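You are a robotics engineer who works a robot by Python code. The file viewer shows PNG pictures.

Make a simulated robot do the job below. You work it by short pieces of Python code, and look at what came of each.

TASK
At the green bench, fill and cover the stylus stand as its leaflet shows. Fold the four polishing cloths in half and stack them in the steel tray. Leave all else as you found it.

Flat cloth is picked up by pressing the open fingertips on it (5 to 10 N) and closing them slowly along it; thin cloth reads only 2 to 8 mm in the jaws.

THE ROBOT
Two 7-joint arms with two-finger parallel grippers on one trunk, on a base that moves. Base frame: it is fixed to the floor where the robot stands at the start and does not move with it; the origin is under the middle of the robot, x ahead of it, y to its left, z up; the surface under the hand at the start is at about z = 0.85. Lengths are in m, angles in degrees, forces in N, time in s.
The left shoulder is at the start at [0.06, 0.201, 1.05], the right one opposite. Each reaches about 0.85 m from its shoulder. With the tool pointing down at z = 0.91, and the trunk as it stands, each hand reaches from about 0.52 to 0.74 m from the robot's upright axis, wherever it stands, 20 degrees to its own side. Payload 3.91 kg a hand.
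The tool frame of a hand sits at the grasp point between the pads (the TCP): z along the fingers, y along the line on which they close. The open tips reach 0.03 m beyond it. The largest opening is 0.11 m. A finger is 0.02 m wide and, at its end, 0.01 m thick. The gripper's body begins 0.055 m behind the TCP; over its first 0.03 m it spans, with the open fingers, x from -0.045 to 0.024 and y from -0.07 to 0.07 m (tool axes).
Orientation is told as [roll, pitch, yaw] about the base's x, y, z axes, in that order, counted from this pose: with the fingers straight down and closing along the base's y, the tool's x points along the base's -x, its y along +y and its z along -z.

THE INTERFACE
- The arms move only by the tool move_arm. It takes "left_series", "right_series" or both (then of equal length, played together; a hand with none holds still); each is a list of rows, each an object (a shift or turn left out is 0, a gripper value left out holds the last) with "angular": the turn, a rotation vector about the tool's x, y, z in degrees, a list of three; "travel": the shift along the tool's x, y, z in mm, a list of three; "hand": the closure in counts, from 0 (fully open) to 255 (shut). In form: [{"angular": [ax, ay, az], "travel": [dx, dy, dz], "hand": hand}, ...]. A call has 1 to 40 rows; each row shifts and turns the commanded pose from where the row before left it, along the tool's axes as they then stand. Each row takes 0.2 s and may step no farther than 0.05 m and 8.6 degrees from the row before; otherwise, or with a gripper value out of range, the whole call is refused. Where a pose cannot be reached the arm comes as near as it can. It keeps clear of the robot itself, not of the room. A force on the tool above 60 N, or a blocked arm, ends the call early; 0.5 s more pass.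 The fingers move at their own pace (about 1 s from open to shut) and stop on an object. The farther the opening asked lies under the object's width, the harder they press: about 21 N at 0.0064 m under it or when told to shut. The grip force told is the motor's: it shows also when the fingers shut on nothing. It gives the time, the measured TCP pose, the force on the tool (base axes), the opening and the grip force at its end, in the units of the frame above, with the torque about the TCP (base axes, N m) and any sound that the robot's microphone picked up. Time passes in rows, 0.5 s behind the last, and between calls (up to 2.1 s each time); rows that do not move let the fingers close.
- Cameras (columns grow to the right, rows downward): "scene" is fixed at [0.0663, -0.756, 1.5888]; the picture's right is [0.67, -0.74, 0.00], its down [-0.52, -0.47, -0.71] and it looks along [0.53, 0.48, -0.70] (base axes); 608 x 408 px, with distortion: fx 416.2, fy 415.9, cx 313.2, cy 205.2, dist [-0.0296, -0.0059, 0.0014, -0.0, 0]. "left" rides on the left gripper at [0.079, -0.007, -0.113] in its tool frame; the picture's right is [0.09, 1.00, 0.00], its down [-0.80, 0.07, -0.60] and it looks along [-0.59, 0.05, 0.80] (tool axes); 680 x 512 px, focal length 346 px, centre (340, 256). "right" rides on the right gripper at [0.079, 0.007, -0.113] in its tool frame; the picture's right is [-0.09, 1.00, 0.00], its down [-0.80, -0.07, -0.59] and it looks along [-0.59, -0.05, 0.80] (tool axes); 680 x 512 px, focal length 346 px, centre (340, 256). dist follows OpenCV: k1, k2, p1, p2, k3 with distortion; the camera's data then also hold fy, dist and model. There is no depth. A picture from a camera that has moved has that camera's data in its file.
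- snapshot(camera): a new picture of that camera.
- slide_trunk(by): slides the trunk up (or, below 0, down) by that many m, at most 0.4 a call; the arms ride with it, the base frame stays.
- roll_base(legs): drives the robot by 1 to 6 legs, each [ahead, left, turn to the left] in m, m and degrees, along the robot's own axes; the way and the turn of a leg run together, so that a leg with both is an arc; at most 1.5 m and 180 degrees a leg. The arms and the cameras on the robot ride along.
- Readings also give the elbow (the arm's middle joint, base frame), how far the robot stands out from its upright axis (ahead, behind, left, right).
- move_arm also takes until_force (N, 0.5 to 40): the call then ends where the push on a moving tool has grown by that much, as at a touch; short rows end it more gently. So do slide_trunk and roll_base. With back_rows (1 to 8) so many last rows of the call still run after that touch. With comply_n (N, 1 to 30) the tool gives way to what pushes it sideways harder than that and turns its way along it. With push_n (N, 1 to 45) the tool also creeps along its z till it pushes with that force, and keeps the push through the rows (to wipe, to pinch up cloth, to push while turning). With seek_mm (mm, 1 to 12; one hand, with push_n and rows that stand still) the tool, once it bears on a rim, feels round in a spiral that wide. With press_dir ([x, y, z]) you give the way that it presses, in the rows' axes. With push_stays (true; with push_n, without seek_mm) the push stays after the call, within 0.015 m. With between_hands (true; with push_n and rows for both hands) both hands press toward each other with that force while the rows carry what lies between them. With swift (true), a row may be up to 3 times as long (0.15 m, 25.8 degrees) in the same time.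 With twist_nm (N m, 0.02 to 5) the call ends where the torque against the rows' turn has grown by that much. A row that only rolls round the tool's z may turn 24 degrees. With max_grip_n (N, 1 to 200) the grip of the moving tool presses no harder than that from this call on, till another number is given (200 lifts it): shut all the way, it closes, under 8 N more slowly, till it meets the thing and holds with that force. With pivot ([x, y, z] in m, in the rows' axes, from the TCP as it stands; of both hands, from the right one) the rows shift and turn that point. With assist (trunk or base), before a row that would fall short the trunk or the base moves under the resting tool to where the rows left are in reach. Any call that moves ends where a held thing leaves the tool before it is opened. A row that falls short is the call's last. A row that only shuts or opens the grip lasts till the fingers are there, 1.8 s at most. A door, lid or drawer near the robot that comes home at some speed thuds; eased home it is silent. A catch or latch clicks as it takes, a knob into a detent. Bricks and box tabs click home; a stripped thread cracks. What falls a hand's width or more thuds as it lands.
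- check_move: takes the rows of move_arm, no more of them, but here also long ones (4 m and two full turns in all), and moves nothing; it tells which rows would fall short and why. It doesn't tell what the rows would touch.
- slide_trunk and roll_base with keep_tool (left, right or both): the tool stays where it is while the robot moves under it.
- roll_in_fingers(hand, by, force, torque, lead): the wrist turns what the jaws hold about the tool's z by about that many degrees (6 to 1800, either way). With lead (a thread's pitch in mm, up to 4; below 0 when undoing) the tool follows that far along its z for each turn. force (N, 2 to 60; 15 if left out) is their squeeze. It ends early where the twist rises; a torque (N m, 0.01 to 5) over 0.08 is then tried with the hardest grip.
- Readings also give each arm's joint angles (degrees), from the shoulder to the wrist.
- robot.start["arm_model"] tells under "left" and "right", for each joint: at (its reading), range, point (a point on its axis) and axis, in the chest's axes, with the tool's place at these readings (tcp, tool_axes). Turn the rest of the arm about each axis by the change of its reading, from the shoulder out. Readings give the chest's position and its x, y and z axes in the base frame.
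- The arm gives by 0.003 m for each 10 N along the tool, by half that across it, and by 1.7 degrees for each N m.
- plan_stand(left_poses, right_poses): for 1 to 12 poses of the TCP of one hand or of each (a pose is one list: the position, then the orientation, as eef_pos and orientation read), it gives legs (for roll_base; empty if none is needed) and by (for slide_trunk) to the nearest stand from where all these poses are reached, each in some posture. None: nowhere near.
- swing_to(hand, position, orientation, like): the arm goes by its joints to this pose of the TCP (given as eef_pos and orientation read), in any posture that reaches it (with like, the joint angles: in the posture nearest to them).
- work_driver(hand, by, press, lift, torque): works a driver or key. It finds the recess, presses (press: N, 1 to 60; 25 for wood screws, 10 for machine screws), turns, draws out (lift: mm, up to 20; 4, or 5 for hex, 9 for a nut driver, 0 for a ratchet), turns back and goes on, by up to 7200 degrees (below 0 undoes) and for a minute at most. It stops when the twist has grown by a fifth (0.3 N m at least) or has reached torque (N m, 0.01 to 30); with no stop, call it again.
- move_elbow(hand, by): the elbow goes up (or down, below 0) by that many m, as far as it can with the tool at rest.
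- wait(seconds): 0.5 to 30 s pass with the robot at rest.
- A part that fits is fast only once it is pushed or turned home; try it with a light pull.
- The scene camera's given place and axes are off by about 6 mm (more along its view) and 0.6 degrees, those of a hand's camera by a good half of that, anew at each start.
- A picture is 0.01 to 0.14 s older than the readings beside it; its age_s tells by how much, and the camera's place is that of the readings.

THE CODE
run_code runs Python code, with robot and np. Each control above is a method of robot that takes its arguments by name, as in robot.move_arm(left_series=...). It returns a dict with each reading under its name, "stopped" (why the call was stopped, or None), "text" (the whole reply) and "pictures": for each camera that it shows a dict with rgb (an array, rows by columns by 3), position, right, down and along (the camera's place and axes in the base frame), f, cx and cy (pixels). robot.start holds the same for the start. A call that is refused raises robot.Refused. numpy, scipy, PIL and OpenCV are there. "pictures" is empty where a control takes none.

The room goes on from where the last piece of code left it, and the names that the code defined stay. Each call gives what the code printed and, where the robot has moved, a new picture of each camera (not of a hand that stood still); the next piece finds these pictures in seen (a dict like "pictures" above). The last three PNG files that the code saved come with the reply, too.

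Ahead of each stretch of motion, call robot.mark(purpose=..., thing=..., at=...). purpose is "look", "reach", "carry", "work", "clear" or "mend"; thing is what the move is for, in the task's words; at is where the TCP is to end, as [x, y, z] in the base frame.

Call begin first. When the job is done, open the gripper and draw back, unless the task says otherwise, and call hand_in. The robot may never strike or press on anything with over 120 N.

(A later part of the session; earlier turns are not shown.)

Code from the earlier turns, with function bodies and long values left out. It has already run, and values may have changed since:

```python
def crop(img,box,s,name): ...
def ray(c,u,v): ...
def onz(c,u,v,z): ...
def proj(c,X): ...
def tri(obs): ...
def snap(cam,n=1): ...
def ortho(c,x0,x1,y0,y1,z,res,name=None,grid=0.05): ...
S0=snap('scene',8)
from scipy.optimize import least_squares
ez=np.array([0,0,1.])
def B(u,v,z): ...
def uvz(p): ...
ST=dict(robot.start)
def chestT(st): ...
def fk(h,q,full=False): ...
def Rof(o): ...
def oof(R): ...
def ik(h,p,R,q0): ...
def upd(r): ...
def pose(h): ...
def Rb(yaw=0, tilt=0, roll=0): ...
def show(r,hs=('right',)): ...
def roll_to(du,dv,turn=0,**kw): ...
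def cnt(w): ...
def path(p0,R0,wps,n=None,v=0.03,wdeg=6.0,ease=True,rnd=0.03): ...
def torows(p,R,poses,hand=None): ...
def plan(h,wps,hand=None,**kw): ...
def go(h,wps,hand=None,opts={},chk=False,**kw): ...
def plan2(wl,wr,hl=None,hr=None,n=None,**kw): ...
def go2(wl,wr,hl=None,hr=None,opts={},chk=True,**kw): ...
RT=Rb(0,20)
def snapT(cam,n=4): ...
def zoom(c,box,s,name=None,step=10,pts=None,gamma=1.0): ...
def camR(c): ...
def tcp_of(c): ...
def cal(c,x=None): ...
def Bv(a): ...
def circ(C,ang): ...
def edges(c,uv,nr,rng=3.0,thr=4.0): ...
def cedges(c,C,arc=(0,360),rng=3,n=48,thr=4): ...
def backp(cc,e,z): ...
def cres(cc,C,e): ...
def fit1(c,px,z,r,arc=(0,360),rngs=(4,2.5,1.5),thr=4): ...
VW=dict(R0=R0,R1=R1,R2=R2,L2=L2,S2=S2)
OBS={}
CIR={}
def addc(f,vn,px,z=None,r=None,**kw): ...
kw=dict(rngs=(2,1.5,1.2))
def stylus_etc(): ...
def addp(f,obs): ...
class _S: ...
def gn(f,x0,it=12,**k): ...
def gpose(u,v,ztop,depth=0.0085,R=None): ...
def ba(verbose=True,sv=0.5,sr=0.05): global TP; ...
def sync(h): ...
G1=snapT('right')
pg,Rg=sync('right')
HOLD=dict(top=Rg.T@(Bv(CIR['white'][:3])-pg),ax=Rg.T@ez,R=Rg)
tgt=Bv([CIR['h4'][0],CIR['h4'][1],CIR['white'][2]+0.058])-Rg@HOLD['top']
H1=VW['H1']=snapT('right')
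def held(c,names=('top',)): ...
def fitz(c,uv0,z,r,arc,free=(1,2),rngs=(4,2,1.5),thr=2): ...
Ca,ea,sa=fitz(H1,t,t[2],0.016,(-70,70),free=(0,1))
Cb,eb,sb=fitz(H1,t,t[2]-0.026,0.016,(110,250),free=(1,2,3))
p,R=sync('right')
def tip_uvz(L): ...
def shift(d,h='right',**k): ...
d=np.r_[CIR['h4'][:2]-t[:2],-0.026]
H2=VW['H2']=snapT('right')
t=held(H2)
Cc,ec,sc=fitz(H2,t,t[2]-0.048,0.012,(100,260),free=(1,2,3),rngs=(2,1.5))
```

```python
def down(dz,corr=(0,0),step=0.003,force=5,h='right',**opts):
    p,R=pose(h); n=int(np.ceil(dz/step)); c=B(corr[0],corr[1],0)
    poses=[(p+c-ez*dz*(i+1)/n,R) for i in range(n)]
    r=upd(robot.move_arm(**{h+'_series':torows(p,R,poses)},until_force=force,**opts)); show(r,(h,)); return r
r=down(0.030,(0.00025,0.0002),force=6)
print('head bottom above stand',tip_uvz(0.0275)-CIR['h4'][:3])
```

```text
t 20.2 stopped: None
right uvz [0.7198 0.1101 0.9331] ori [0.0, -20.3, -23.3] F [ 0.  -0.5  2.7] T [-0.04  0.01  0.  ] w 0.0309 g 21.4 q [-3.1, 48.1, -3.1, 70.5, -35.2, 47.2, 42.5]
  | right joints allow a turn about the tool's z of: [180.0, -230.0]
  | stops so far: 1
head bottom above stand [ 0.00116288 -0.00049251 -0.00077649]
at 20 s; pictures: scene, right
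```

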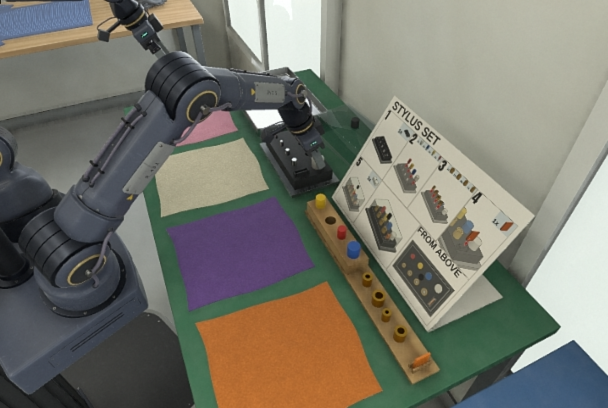

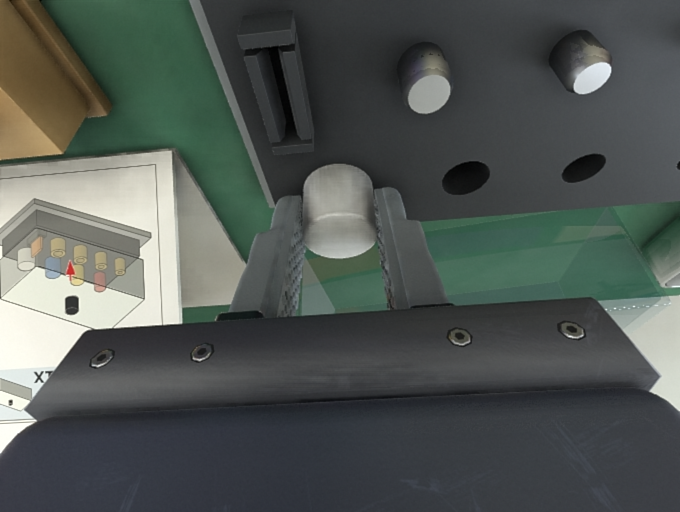

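```python
H3=VW['H3']=snapT('right')
o,d=ray(cal(S0),394.4,95.4); o=uvz(o); d=uvz(d); print('leaflet top',o+d*(0.012-o[1])/d[1])
def fetch(name,C,wopen,wrel,lift=0.05,depth=0.0085,thing=None,close=255,opts={}):
    p,R=sync('right'); g=gpose(*C[:3],depth=depth)
    robot.mark(purpose='clear',thing=ST.get('last','stylus'),at=list(p+lift*ez))
    r=upd(robot.move_arm(right_series=[dict(hand=cnt(wrel))]))
    p,R=sync('right'); zt=max(p[2],g[2])+lift
    robot.mark(purpose='reach',thing=thing or name,at=list(g))
    a=p.copy(); a[2]=zt; b=g.copy(); b[2]=zt
    r=go('right',[(a,R),(b,RT),(g,RT)],hand=lambda i,n:cnt(wrel) if i<4 else cnt(wopen),v=0.024,rnd=0.025)
    p,R=sync('right'); print('err mm',(uvz(p-g)*1000).round(2),oof(R).round(2))
    return g
ST['last']='white stylus'
g=fetch('blue',CIR['blue'],0.043,0.044,thing='blue stylus')
P2=VW['P2']=snapT('right')
for f in('blue','red'): addc(f,'P2',None)
```

```text
leaflet top [0.86989499 0.012      1.1204491 ]
t 26.2 stopped: None
right uvz [ 0.6641 -0.192   0.9293] ori [0.0, -20.1, -22.8] F [0.2 0.4 0.1] T [-0.04  0.03 -0.01] w 0.0439 g 0.1 q [33.3, 25.7, 0.7, 91.6, -22.3, 33.3, 2.2]
  | right joints allow a turn about the tool's z of: [230.0, -200.0]
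  | stops so far: 1
err mm [ 0.32 -0.36  0.55] [  0.12 -20.08 -22.8 ]
blue P2 [ 670.5 -191.3  917.3   13.9] 40 0.46
red P2 [ 670.7 -136.   917.3    9.8] 42 0.37
at 26 s; pictures: scene, right
```

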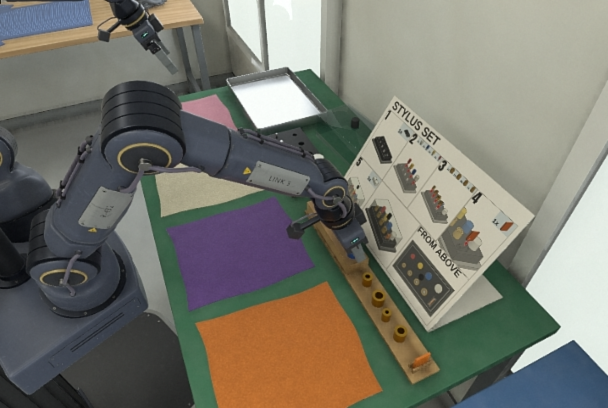

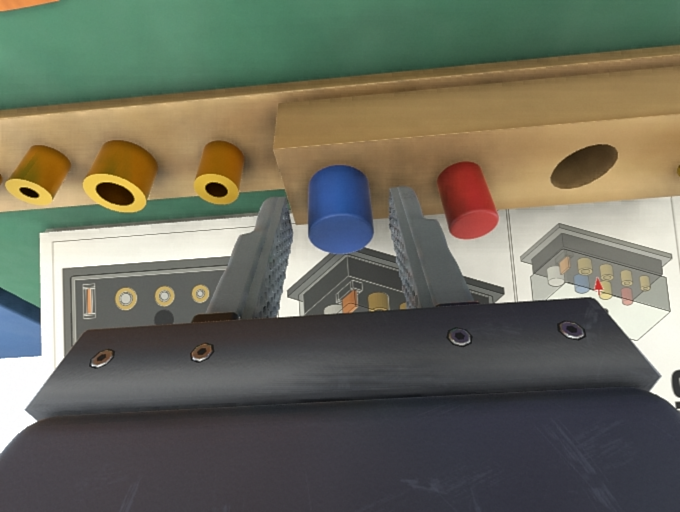

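```python
def grab_and_carry(name,C,target,ztop_hover,thing,lift=0.076,hand=255,opts={},Rt=None):
    r=upd(robot.move_arm(right_series=[dict(hand=hand)],**opts)); show(r)
    pg,Rg=sync('right'); G=snapT('right')
    top=Rg.T@(Bv(C[:3])-pg); ax=Rg.T@ez
    # the jaws centre it sideways
    print('side offset in jaws mm',round(top[1]*1000,2))
    HOLD.update(top=top,ax=ax,R=Rg,G=G)
    if ST['right_grip_width']<0.002: raise Exception('empty')
    Rt=Rg if Rt is None else Rt
    tgt=Bv([target[0],target[1],ztop_hover])-Rt@top
    robot.mark(purpose='carry',thing=thing,at=list(tgt-0.03*ez))
    b=tgt.copy(); b[2]=max(pg[2]+lift,tgt[2]+0.015); a=pg.copy(); a[2]=b[2]
    r=go('right',[(a,Rg),(b,Rt),(tgt,Rt)],v=0.022,rnd=0.022); sync('right'); return snapT('right')
def measure_stylus(c,rad,hole,fn='a.png'):
    t=held(c); print('top by grasp',(t*1000).round(2))
    Ca,ea,sa=fitz(c,t,t[2],rad,(-65,65),free=(0,1),rngs=(2.5,1.5)); print('top',(Ca*1000).round(2),round(sa,2))
    Cb,eb,sb=fitz(c,t,t[2]-0.0275,rad+0.0001,(110,250),free=(0,1),rngs=(2.5,1.5)); print('head bottom',(Cb*1000).round(2),round(sb,2))
    Cc,ec,sc=fitz(c,t,t[2]-0.0476,rad-0.0039,(105,255),free=(0,1),rngs=(2.5,1.5)); print('tip',(Cc*1000).round(2),round(sc,2))
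    Hh=CIR[hole]; Cd,ed,sd=fitz(c,Hh,Hh[2],Hh[3],(110,250),free=(0,1),rngs=(2,1.5)); print('hole',(Cd*1000).round(2),round(sd,2),'map',(Hh*1000).round(2))
    zoom(c,(280,100,400,270),6,fn,pts=np.vstack([ea,eb,ec,ed]),gamma=0.6)
    return Ca,Cb,Cc,Cd
H4=grab_and_carry('blue',CIR['blue'],CIR['h3'],0.8952+0.048+0.009,'blue stylus')
M=measure_stylus(H4,0.014,'h3')
```

```text
t 27.4 stopped: None
right uvz [ 0.6641 -0.1922  0.9293] ori [0.1, -20.0, -22.8] F [0.1 0.5 0.2] T [-0.01 -0.02  0.  ] w 0.0267 g 21.8 q [33.3, 25.8, 0.7, 91.5, -22.2, 33.5, 2.1]
  | right joints allow a turn about the tool's z of: [230.0, -200.0]
  | stops so far: 1
side offset in jaws mm 0.6
t 33.8 stopped: None
right uvz [0.7208 0.1686 0.9626] ori [0.0, -20.0, -22.8] F [-0.1  0.1 -1. ] T [-0.02 -0.01 -0.01] w 0.0267 g 21.0 q [-7.6, 52.0, -0.3, 60.9, -35.6, 55.8, 44.4]
  | right joints allow a turn about the tool's z of: [160.0, -230.0]
  | stops so far: 1
top by grasp [727.5  169.43 950.7 ]
top [727.68 168.15 950.7   14.  ] 0.46
head bottom [727.42 168.84 923.2   14.1 ] 0.08
tip [727.42 168.85 903.1   10.1 ] 0.24
hole [726.75 168.71 895.22  10.4 ] 0.15 map [726.67 168.42 895.22  10.4 ]
at 34 s; pictures: scene, right, a.png
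```

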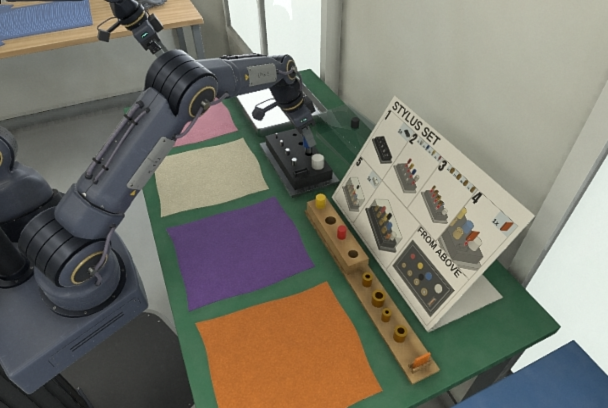

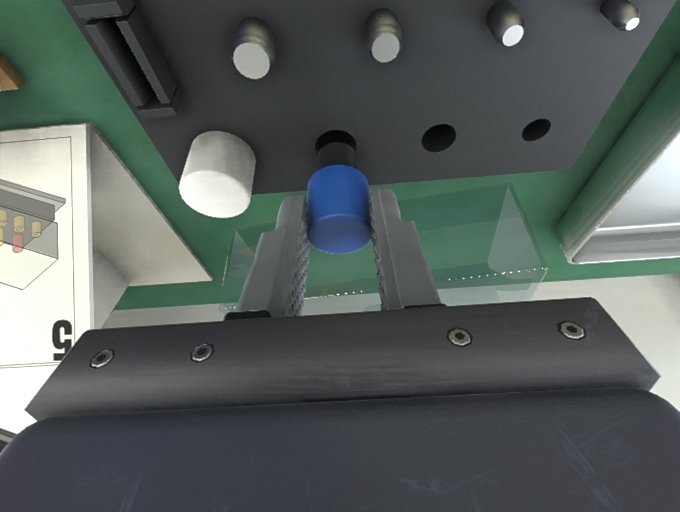

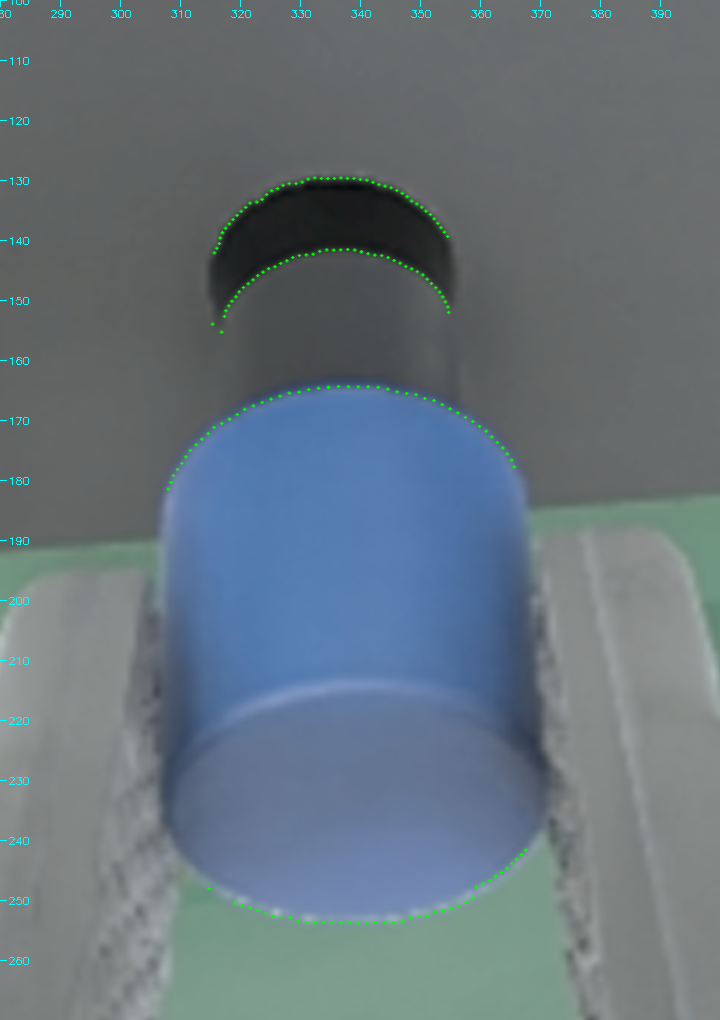

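```python
VW['H4']=H4
r=down(0.0315,(-0.0008,-0.0002),force=6)
print('head bottom above stand',tip_uvz(0.0275)-CIR['h3'][:3])
```

```text
t 36.3 stopped: None
right uvz [0.7205 0.1682 0.9333] ori [0.0, -20.2, -22.8] F [ 1.  -0.1  3.6] T [-0.05 -0.03  0.  ] w 0.0267 g 20.6 q [-7.1, 53.9, -1.3, 62.7, -36.2, 51.8, 45.9]
  | right joints allow a turn about the tool's z of: [170.0, -230.0]
  | stops so far: 1
head bottom above stand [ 0.00076143  0.00032297 -0.00111536]
at 36 s; pictures: scene, right
```

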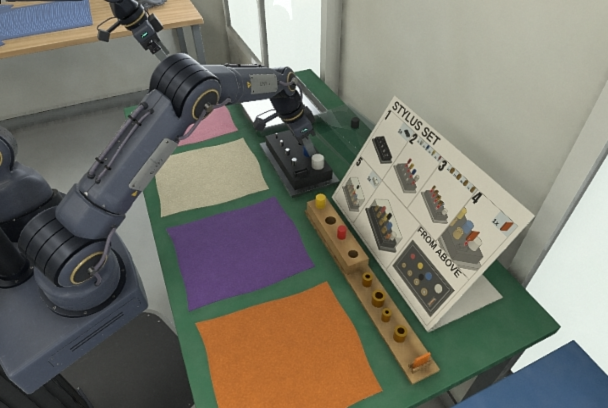

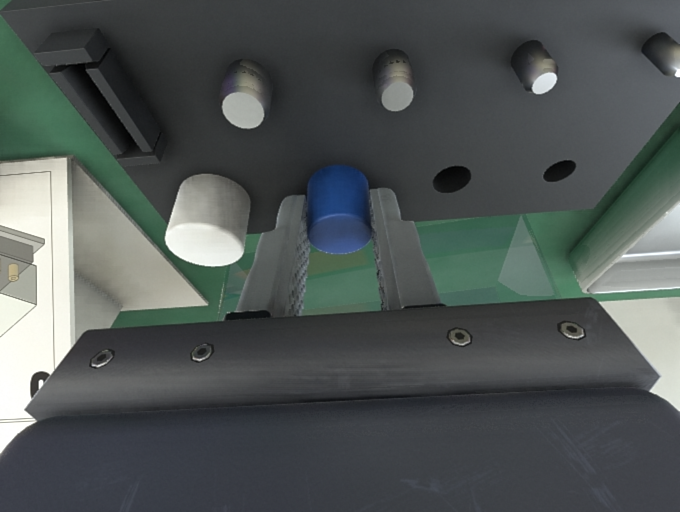

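```python
H5=VW['H5']=snapT('right')
ST['last']='blue stylus'
CIR['yellow'][:3]=[0.6707,-0.0262,0.9176]
g=fetch('yellow',CIR['yellow'],0.039,0.039,thing='yellow stylus')
p,R=pose('right'); assert np.linalg.norm(p-g)<0.0022
H6=grab_and_carry('yellow',CIR['yellow'],CIR['h2'],0.8952+0.048+0.009,'yellow stylus')
M=measure_stylus(H6,0.012,'h2')
```

```text
t 41.4 stopped: None
right uvz [ 0.6634 -0.0262  0.9269] ori [-0.2, -20.3, -23.1] F [-0.1 -0.   0.1] T [ 0.   -0.01  0.01] w 0.0386 g 0.0 q [7.6, 31.5, -5.5, 94.5, -36.4, 33.9, 35.1]
  | right joints allow a turn about the tool's z of: [210.0, -220.0]
  | stops so far: 1
err mm [-0.48  0.13 -2.16] [ -0.1 -20.3 -23.1]
Traceback (most recent call last):
  File "code23", line 6, in <module>
    p,R=pose('right'); assert np.linalg.norm(p-g)<0.0022
                              ^^^^^^^^^^^^^^^^^^^^^^^^^^
AssertionError
at 41 s; pictures: scene, right
```

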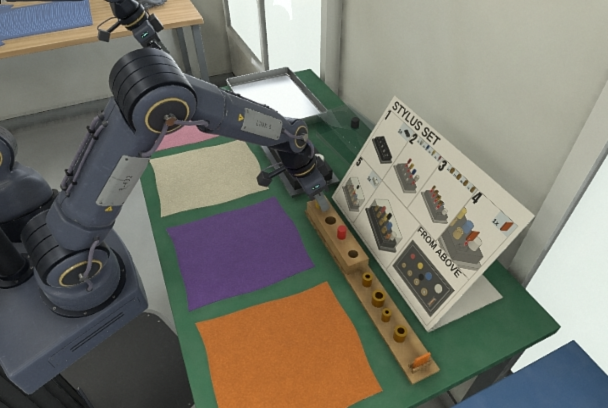

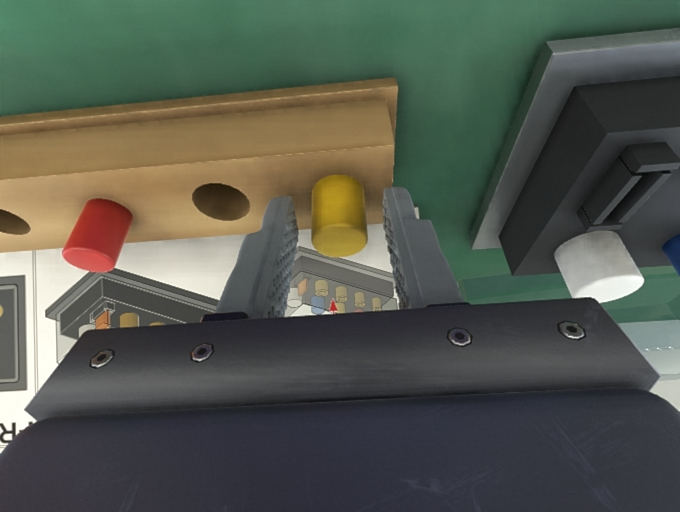

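```python
H6=grab_and_carry('yellow',CIR['yellow'],CIR['h2'],0.8952+0.048+0.010,'yellow stylus')
M=measure_stylus(H6,0.012,'h2')
```

```text
t 42.2 stopped: None
right uvz [ 0.6634 -0.0256  0.9267] ori [-0.2, -20.3, -23.1] F [ 0.  -0.3  0.1] T [0.01 0.02 0.  ] w 0.0229 g 20.8 q [7.6, 31.6, -5.5, 94.4, -36.4, 34.1, 35.2]
  | right joints allow a turn about the tool's z of: [210.0, -220.0]
  | stops so far: 1
side offset in jaws mm -0.67
t 47.2 stopped: None
right uvz [0.7192 0.221  0.9623] ori [-0.2, -20.3, -23.1] F [ 0.2 -0.1 -0.6] T [0.02 0.03 0.02] w 0.0229 g 21.2 q [-12.3, 58.3, -1.1, 52.1, -34.8, 59.9, 46.9]
  | right joints allow a turn about the tool's z of: [150.0, -230.0]
  | stops so far: 1
top by grasp [726.49 220.34 953.12]
top [727.01 220.93 953.12  12.  ] 0.23
head bottom [726.71 220.97 925.62  12.1 ] 0.09
tip [726.8  221.05 905.52   8.1 ] 0.24
hole [726.75 220.63 895.19   8.43] 0.09 map [726.8  220.29 895.19   8.43]
at 47 s; pictures: scene, right, a.png
```

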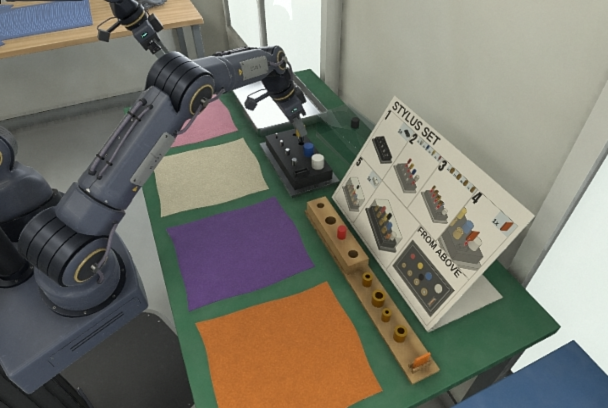

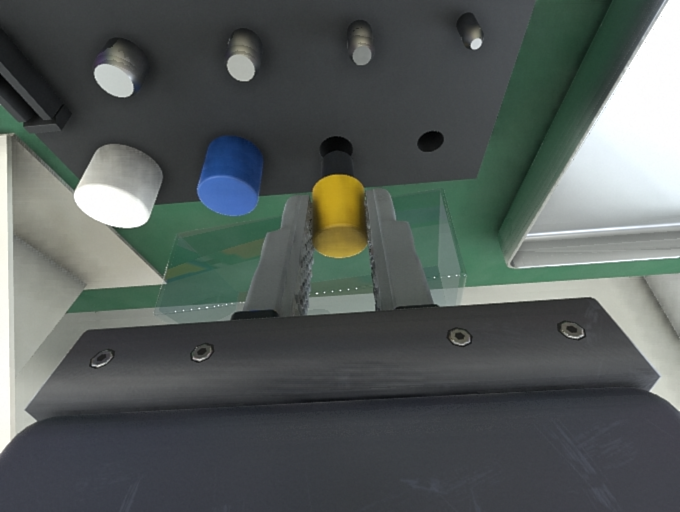

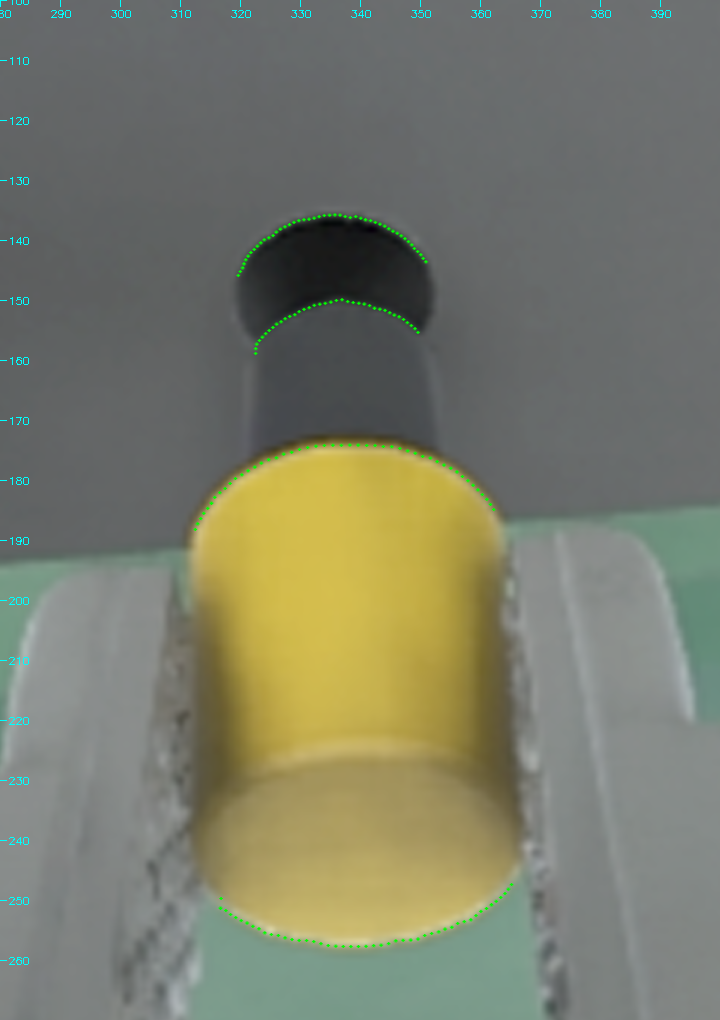

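```python
VW['H6']=H6
r=down(0.034,(-0.0002,-0.0003),force=6)
e=tip_uvz(0.0275)-CIR['h2'][:3]; print('head bottom above stand',e); assert e[2]<0.0003
H7=VW['H7']=snapT('right')
ST['last']='yellow stylus'
CIR['red'][:3]=[0.6707,-0.1364,0.9175]
g=fetch('red',CIR['red'],0.035,0.035,depth=0.007,thing='red stylus')
p,R=pose('right'); assert np.linalg.norm((p-g)[:2])<0.002
P4=VW['P4']=snapT('right')
H8=grab_and_carry('red',CIR['red'],[0.7269,0.268],0.8952+0.048+0.010,'red stylus')
CIR['h1']=np.array([0.7269,0.268,0.8952,0.00645])
M=measure_stylus(H8,0.010,'h1')
```

```text
t 49.9 stopped: None
right uvz [0.7192 0.2208 0.9308] ori [-0.2, -20.5, -23.1] F [ 0.5 -0.9  4.9] T [-0.03 -0.07 -0.01] w 0.0229 g 20.9 q [-11.7, 60.3, -2.0, 54.2, -35.4, 55.7, 48.5]
  | right joints allow a turn about the tool's z of: [150.0, -230.0]
  | stops so far: 1
head bottom above stand [ 0.00016044 -0.0002685  -0.00080431]
t 57.3 stopped: None
right uvz [ 0.6638 -0.1378  0.9267] ori [-0.1, -20.0, -23.1] F [-0.3 -0.1  0. ] T [ 0.02 -0.03  0.  ] w 0.0349 g 0.0 q [24.6, 26.8, -1.7, 94.2, -28.4, 32.3, 14.4]
  | right joints allow a turn about the tool's z of: [220.0, -210.0]
  | stops so far: 1
err mm [-0.09 -1.14 -3.75] [ -0.05 -20.   -23.05]
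t 58.1 stopped: None
right uvz [ 0.6638 -0.1376  0.927 ] ori [-0.1, -20.0, -23.1] F [0.3 0.7 0. ] T [ 0.03 -0.02  0.  ] w 0.0187 g 20.9 q [24.6, 26.8, -1.6, 94.1, -28.3, 32.4, 14.3]
  | right joints allow a turn about the tool's z of: [220.0, -210.0]
  | stops so far: 1
side offset in jaws mm 0.89
t 65.6 stopped: None
right uvz [0.7194 0.2665 0.9624] ori [-0.2, -20.0, -23.0] F [-0.3 -0.  -0.7] T [ 0.01 -0.04 -0.01] w 0.0187 g 21.3 q [-14.8, 65.4, 0.7, 40.7, -35.2, 65.8, 47.3]
  | right joints allow a turn about the tool's z of: [130.0, -220.0]
  | stops so far: 1
top by grasp [726.51 267.58 952.94]
top [725.39 266.69 952.94  10.  ] 0.26
head bottom [726.03 266.65 925.44  10.1 ] 0.09
tip [725.98 266.82 905.34   6.1 ] 0.59
hole [726.99 268.86 895.2    6.45] 0.08 map [726.9  268.   895.2    6.45]
at 66 s; pictures: scene, right, a.png
```

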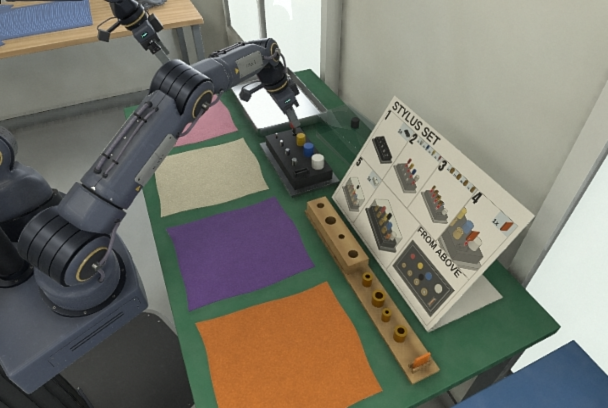

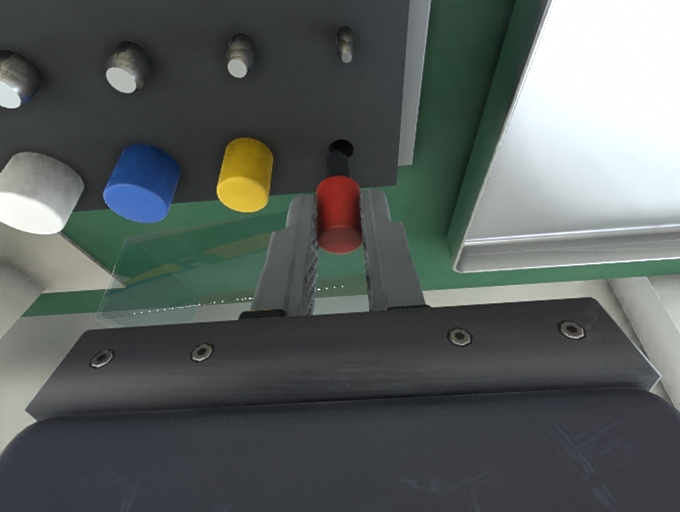

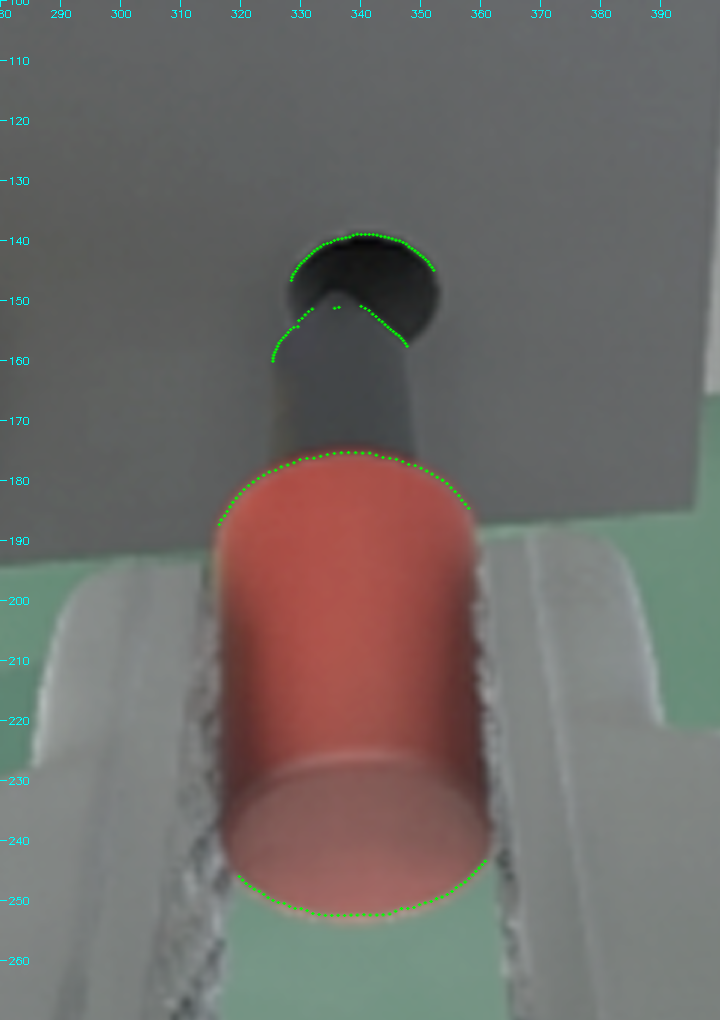

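```python
VW['H8']=H8
EXP={}
def down(dz,corr=(0,0),step=0.003,force=5,h='right',**opts):
    p,R=pose(h); n=int(np.ceil(dz/step)); c=B(corr[0],corr[1],0)
    poses=([(p+c,R)] if np.linalg.norm(c)>0.001 else [])+[(p+c-ez*dz*(i+1)/n,R) for i in range(n)]
    r=upd(robot.move_arm(**{h+'_series':torows(p,R,poses)},until_force=force,**opts)); show(r,(h,))
    EXP[h]=poses[-1] if r['stopped'] is None else pose(h); return r
r=down(0.033,(0.0008,0.0020),force=6)
e=tip_uvz(0.0275)-CIR['h1'][:3]; print('head bottom above stand',e)
H9=VW['H9']=snapT('right')
# pins and sleeves
for f,c0 in dict(p4=(0.6728,0.1426,0.9112,0.0064)).items(): CIR[f]=np.array(c0)
OBS.pop(('p4','R2'),None); OBS.pop(('p4','S0'),None)
kp=dict(rngs=(2.5,1.5,1.2),thr=3)
addc('p4','H2',(414.5,53),**kp); addc('p4','H3',(428.5,94),**kp); addc('p4','H4',(252,61),**kp); addc('p4','H5',(243,110),**kp); addc('p4','H6',(114,80),**kp)
addc('p3','H3',(591,78),0.9112,0.0048,**kp); addc('p3','H2',(555,37.5),**kp); addc('p3','H4',(385.5,48),**kp); addc('p3','H5',(397,97),**kp); addc('p3','H6',(241,66.5),**kp); addc('p3','H8',(121.5,80),**kp)
addc('p2','H4',(513,36),0.9112,0.0033,**kp); addc('p2','H5',(544.5,83),**kp); addc('p2','H6',(361.5,56),**kp); addc('p2','H8',(237.5,68),**kp)
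kq=dict(rngs=(1.5,1.2),thr=3)
addc('p1','H4',(631.5,23.5),0.9112,0.002,**kq); addc('p1','H6',(475,43),**kq); addc('p1','H8',(347,57.5),**kq)
for f in('b1','b2'): addc(f,'P2',None,**kw)
addc('b3','P2',(29.5,193),**kw); addc('b3','R1',(130,195.3),**kw)
zoom(H6,(80,0,500,120),3.5,'a.png',step=20,pts=np.vstack([e for (f,v),e in OBS.items() if v=='H6']),gamma=0.7)
zoom(H3,(220,0,400,170),7,'b.png',gamma=0.6)
```

```text
t 68.3 stopped: None
right uvz [0.7206 0.2693 0.9312] ori [-0.1, -20.1, -23.1] F [-0.8 -0.2  3. ] T [-0.02  0.07 -0.01] w 0.0187 g 21.3 q [-14.2, 67.7, 0.0, 41.7, -35.5, 62.4, 48.5]
  | right joints allow a turn about the tool's z of: [130.0, -230.0]
  | stops so far: 1
head bottom above stand [ 0.00103639  0.00207584 -0.00068099]
p4 H2 [672.8 142.7 911.2   6.3] 48 0.12
p4 H3 [672.7 142.6 911.2   6.3] 48 0.12
p4 H4 [673.  142.9 911.2   6.3] 46 0.26
p4 H5 [672.8 143.  911.2   6.3] 48 0.11
p4 H6 [672.9 143.1 911.2   6.3] 46 0.3
p3 H3 [672.8 190.5 911.2   4.8] 48 0.15
p3 H2 [672.8 190.5 911.2   4.9] 48 0.1
p3 H4 [673.1 190.7 911.2   4.9] 47 0.27
p3 H5 [672.8 190.7 911.2   4.8] 45 0.27
p3 H6 [673.  190.9 911.2   4.9] 46 0.21
p3 H8 [673.2 191.3 911.2   4.9] 45 0.26
p2 H4 [673.3 234.6 911.2   3.4] 48 0.08
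p2 H5 [672.9 234.5 911.2   3.4] 48 0.11
p2 H6 [673.  234.7 911.2   3.4] 44 0.42
p2 H8 [673.3 235.1 911.2   3.4] 47 0.09
p1 H4 [673.3 274.5 911.2   1.9] 48 0.18
p1 H6 [673.2 274.6 911.2   1.9] 48 0.08
p1 H8 [673.4 274.9 911.2   1.9] 41 0.35
b1 P2 [ 672.5 -251.5  882.4    5.2] 48 0.1
b2 P2 [ 669.8 -301.3  882.3    8.2] 48 0.11
b3 P2 [ 663.9 -340.4  882.5    3.6] 48 0.13
b3 R1 [ 664.7 -340.6  882.5    3.3] 48 0.08
at 68 s; pictures: scene, right, a.png, b.png
```

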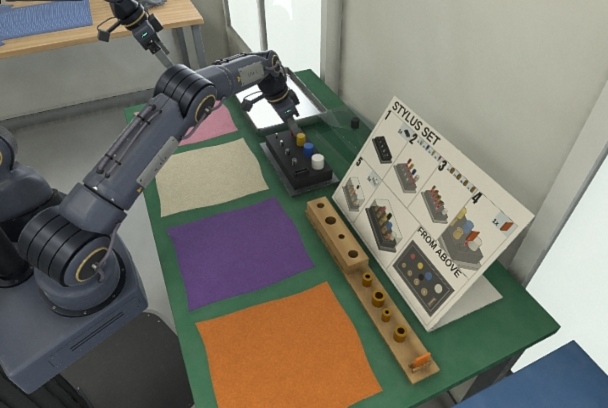

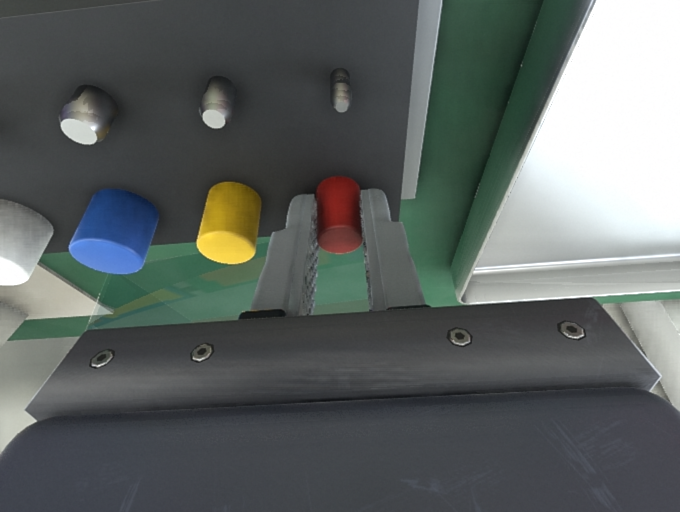

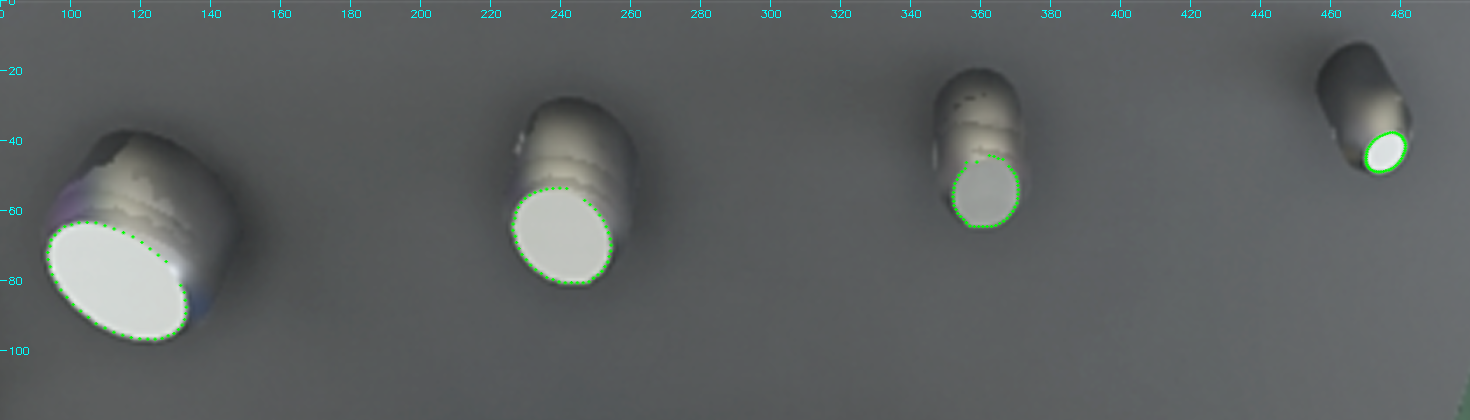

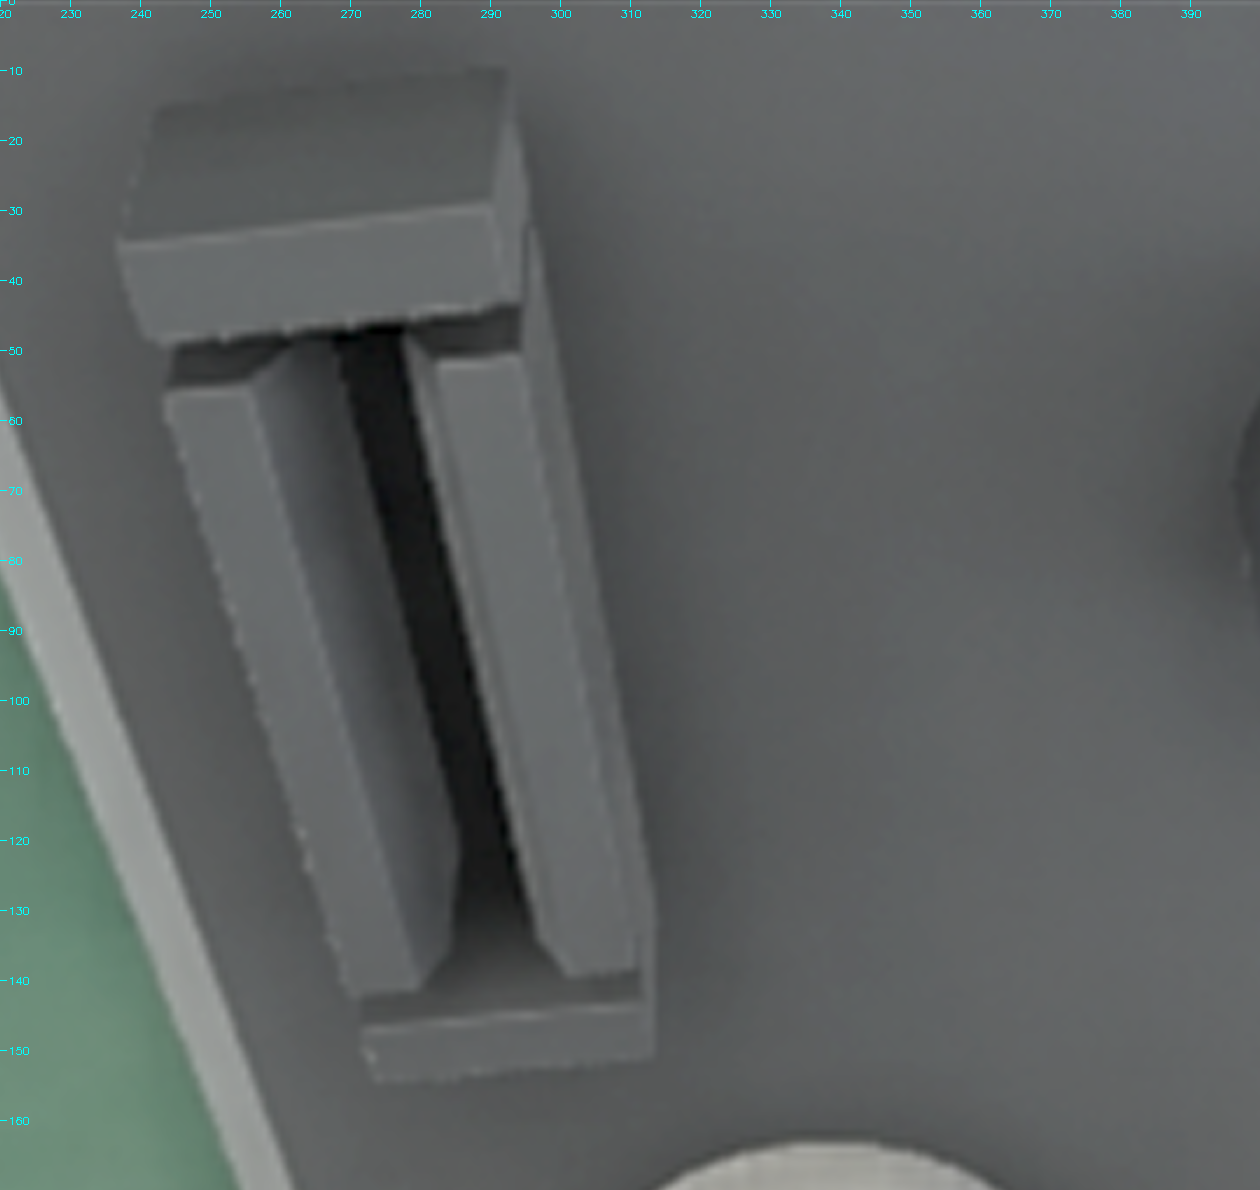

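```python
PIN=dict(p4=[0.6728,0.1428,0.9112,0.0063],p3=[0.6729,0.1908,0.9112,0.00485],p2=[0.6731,0.2348,0.9112,0.0034],p1=[0.6733,0.2748,0.9112,0.0019])
for k,v_ in PIN.items(): CIR[k]=np.array(v_)
SL=dict(b2=[0.6701,-0.3013,0.8824,0.0082],b4=[0.6668,-0.3858,0.8824,0.0066],b1=[0.6726,-0.2515,0.8824,0.0052],b3=[0.6642,-0.3405,0.8824,0.0036])
for k,v_ in SL.items(): CIR[k]=np.array(v_)
def fetch(C,wopen,wrel,thing,lift=0.045,depth=0.0065,above=0.0,R1=None,v=0.028,zt=None):
    R1=RT if R1 is None else R1
    p,R=EXP['right']; g=gpose(*C[:3],depth=depth,R=R1)
    robot.mark(purpose='clear',thing=ST.get('last','stylus'),at=list(p+lift*ez))
    r=upd(robot.move_arm(right_series=[dict(hand=cnt(wrel))]))
    zt=max(p[2],g[2])+lift if zt is None else zt
    robot.mark(purpose='reach',thing=thing,at=list(g))
    a=p.copy(); a[2]=zt; b=g.copy(); b[2]=max(g[2]+0.05,zt-0.02)
    rows=torows(p,R,path(p,R,[(a,R),(b,R1),(g+above*ez,R1)],v=v,rnd=0.025),hand=lambda i,n:cnt(wrel) if i<5 else cnt(wopen))
    r=upd(robot.move_arm(right_series=rows)); show(r)
    p,R=sync('right'); print('err mm',(uvz(p-g)*1000).round(2),oof(R).round(2)); ST['last']=thing
    return g
ST['last']='red stylus'
g=fetch(CIR['b2'],0.0335,0.030,'widest sleeve',above=0.021)
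P5=VW['P5']=snapT('right')
for f in('b1','b2','b3','b4'): addc(f,'P5',None,**kw)
```

```text
t 76.7 stopped: None
right uvz [ 0.6636 -0.3015  0.9161] ori [-0.1, -19.9, -23.1] F [0.3 0.2 0.2] T [-0.02  0.06 -0.01] w 0.0336 g 0.1 q [50.5, 29.1, 6.3, 82.4, -13.7, 36.4, -17.5]
  | right joints allow a turn about the tool's z of: [240.0, -180.0]
  | stops so far: 1
err mm [ 0.51  0.1  20.32] [ -0.06 -19.88 -23.05]
b1 P5 [ 672.8 -251.1  882.4    5.2] 48 0.13
b2 P5 [ 670.1 -300.9  882.4    8.2] 48 0.08
b3 P5 [ 664.3 -340.5  882.4    3.6] 48 0.1
b4 P5 [ 667.  -385.8  882.4    6.6] 48 0.11
at 77 s; pictures: scene, right
```

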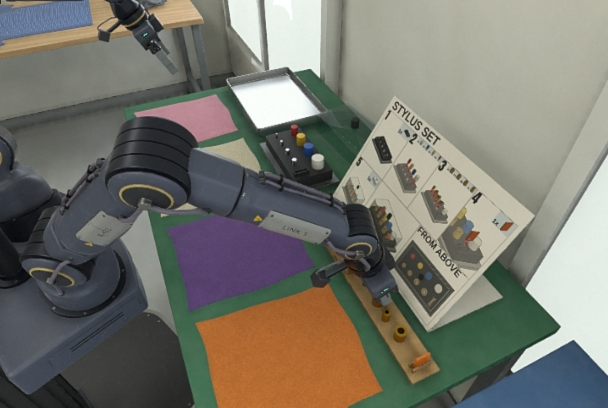

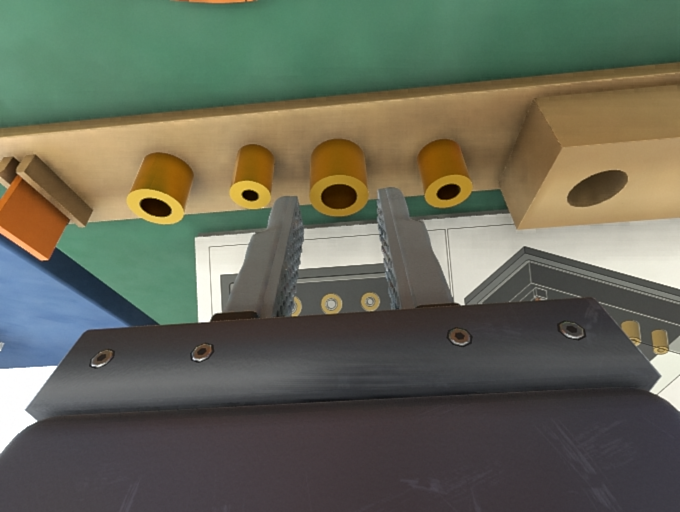

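```python
Cb,eb,sb=fitz(P5,[0.6701,-0.3009],0.8575,0.014,(110,250),free=(1,2,3)); print('sleeve bottom',(Cb*1000).round(2),sb)
SH=0.8824-Cb[2]
CIR['b2'][:2]=[0.6701,-0.3009]
g=gpose(*CIR['b2'][:3],depth=0.0065)
p,R=pose('right'); r=go('right',[(g,R)],v=0.01)
def carry_sleeve(b,pin,thing,ro):
    c=grab_and_carry(b,CIR[b],CIR[pin],0.9112+SH+0.008,thing,lift=0.072,opts=dict(max_grip_n=200))
    t=held(c); print('top by grasp',(t*1000).round(2))
    Ca,ea,sa=fitz(c,t,t[2],CIR[b][3],(0,360),free=(0,1),rngs=(2.5,1.5)); print('bore',(Ca*1000).round(2),round(sa,2))
    Cb,eb,sb=fitz(c,t,t[2]-SH,ro,(110,250),free=(0,1),rngs=(2.5,1.5)); print('bottom',(Cb*1000).round(2),round(sb,2))
    print('pin map',(CIR[pin]*1000).round(2))
    for f in('p1','p2','p3','p4'):
        if f!=pin and f not in DONE and abs(CIR[f][1]-CIR[pin][1])<0.06:
            C,e,sd=fit1(c,proj(cal(c),Bv(CIR[f][:3])),0.9112,CIR[f][3],**kq); print('  seen-map',f,((C-CIR[f])*1000).round(2))
    zoom(c,(280,100,400,270),6,'a.png',pts=np.vstack([ea,eb,proj(cal(c),circ([*CIR[pin][:2],0.8952,CIR[pin][3]+0.0015],np.radians(np.arange(90,271,10))))]),gamma=0.6)
    return c,Ca,Cb
DONE=[]
K1,Ca,Cb=carry_sleeve('b2','p4','widest sleeve',Cb[3])
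```

```text
sleeve bottom [ 670.1  -300.9   858.38   13.44] 0.10969552619846969
t 78.0 stopped: None
right uvz [ 0.6628 -0.301   0.8957] ori [0.3, -20.1, -23.2] F [0.1 0.4 0. ] T [-0.03  0.03 -0.02] w 0.0336 g 0.1 q [51.3, 31.1, 6.3, 83.1, -13.4, 33.7, -18.0]
  | right joints allow a turn about the tool's z of: [240.0, -180.0]
  | stops so far: 1
t 78.5 stopped: None
right uvz [ 0.6632 -0.3009  0.8957] ori [0.4, -20.0, -23.3] F [ 0.4 -0.   0.5] T [-0.01  0.01  0.  ] w 0.0265 g 20.8 q [51.2, 31.1, 6.3, 83.0, -13.3, 33.8, -18.0]
  | right joints allow a turn about the tool's z of: [240.0, -180.0]
  | stops so far: 1
side offset in jaws mm -0.25
t 86.1 stopped: None
right uvz [0.6648 0.1424 0.9544] ori [0.3, -20.0, -23.2] F [-0.2 -0.3 -0.6] T [ 0.05 -0.01  0.02] w 0.0262 g 21.0 q [-8.0, 42.8, -0.3, 80.0, -40.3, 47.9, 52.8]
  | right joints allow a turn about the tool's z of: [180.0, -240.0]
  | stops so far: 1
top by grasp [671.62 142.27 941.04]
bore [671.45 142.57 941.04   8.2 ] 0.12
bottom [671.4  142.49 917.02  13.44] 0.33
pin map [672.8 142.8 911.2   6.3]
  seen-map p3 [-0.16 -0.26  0.    0.05]
at 86 s; pictures: scene, right, a.png
```

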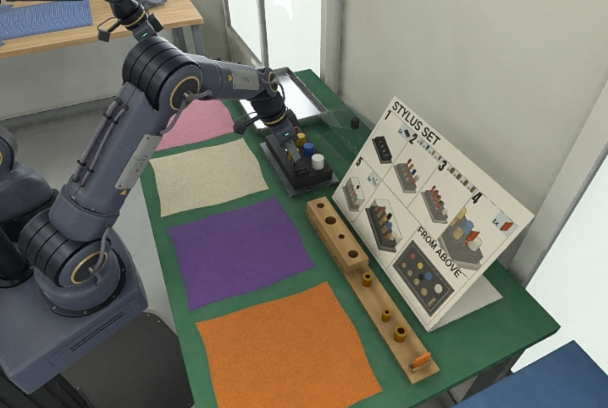

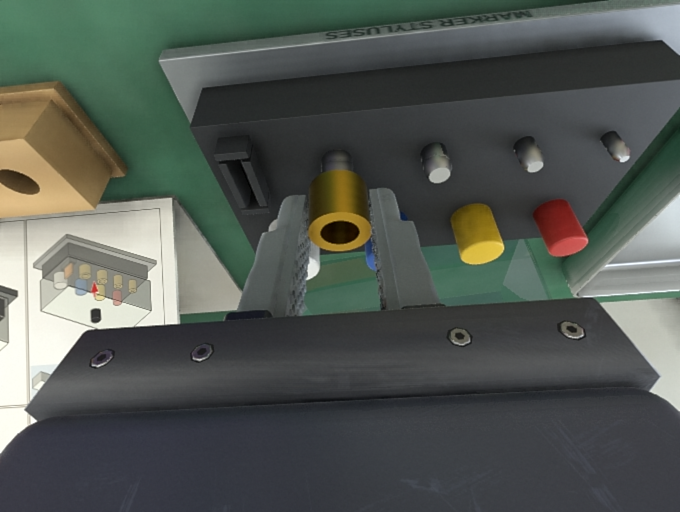

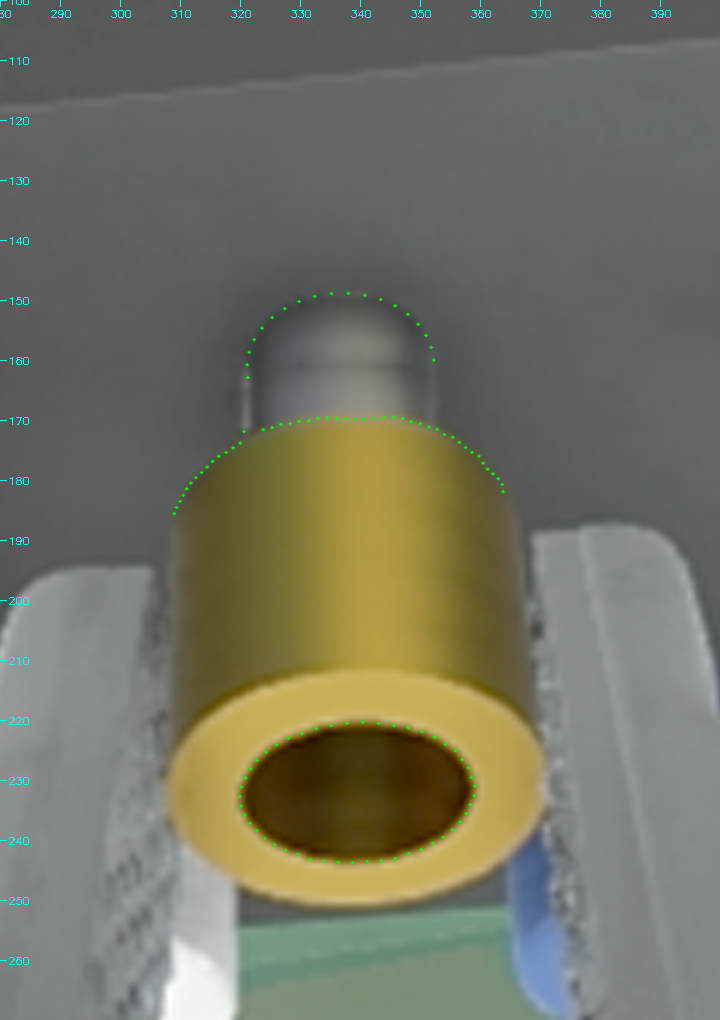

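```python
r=down(0.0245,(0.00105,0.0),force=5)
e=tip_uvz(SH)-[*CIR['p4'][:2],0.8952]; print('bottom above stand',e)
```

```text
t 89.0 stopped: stopped in row 10 (right hand): the force on the tool changed by as much as was asked; the commanded pose now lies on the row's line, as far along as the tool got
right uvz [0.666  0.142  0.9318] ori [0.3, -20.1, -23.2] F [ 1.3  0.3 -0.7] T [ 0.04 -0.02  0.01] w 0.0262 g 20.4 q [-7.6, 44.8, -1.4, 80.8, -41.1, 44.9, 54.0]
  | right joints allow a turn about the tool's z of: [180.0, -240.0]
  | stops so far: 1
  | stopped in row 10 (right hand): the force on the tool changed by as much as was asked; the commanded pose now lies on the row's line, as far along as the tool got
bottom above stand [ 0.00044477 -0.00101153 -0.00050945]
at 89 s; pictures: scene, right
```

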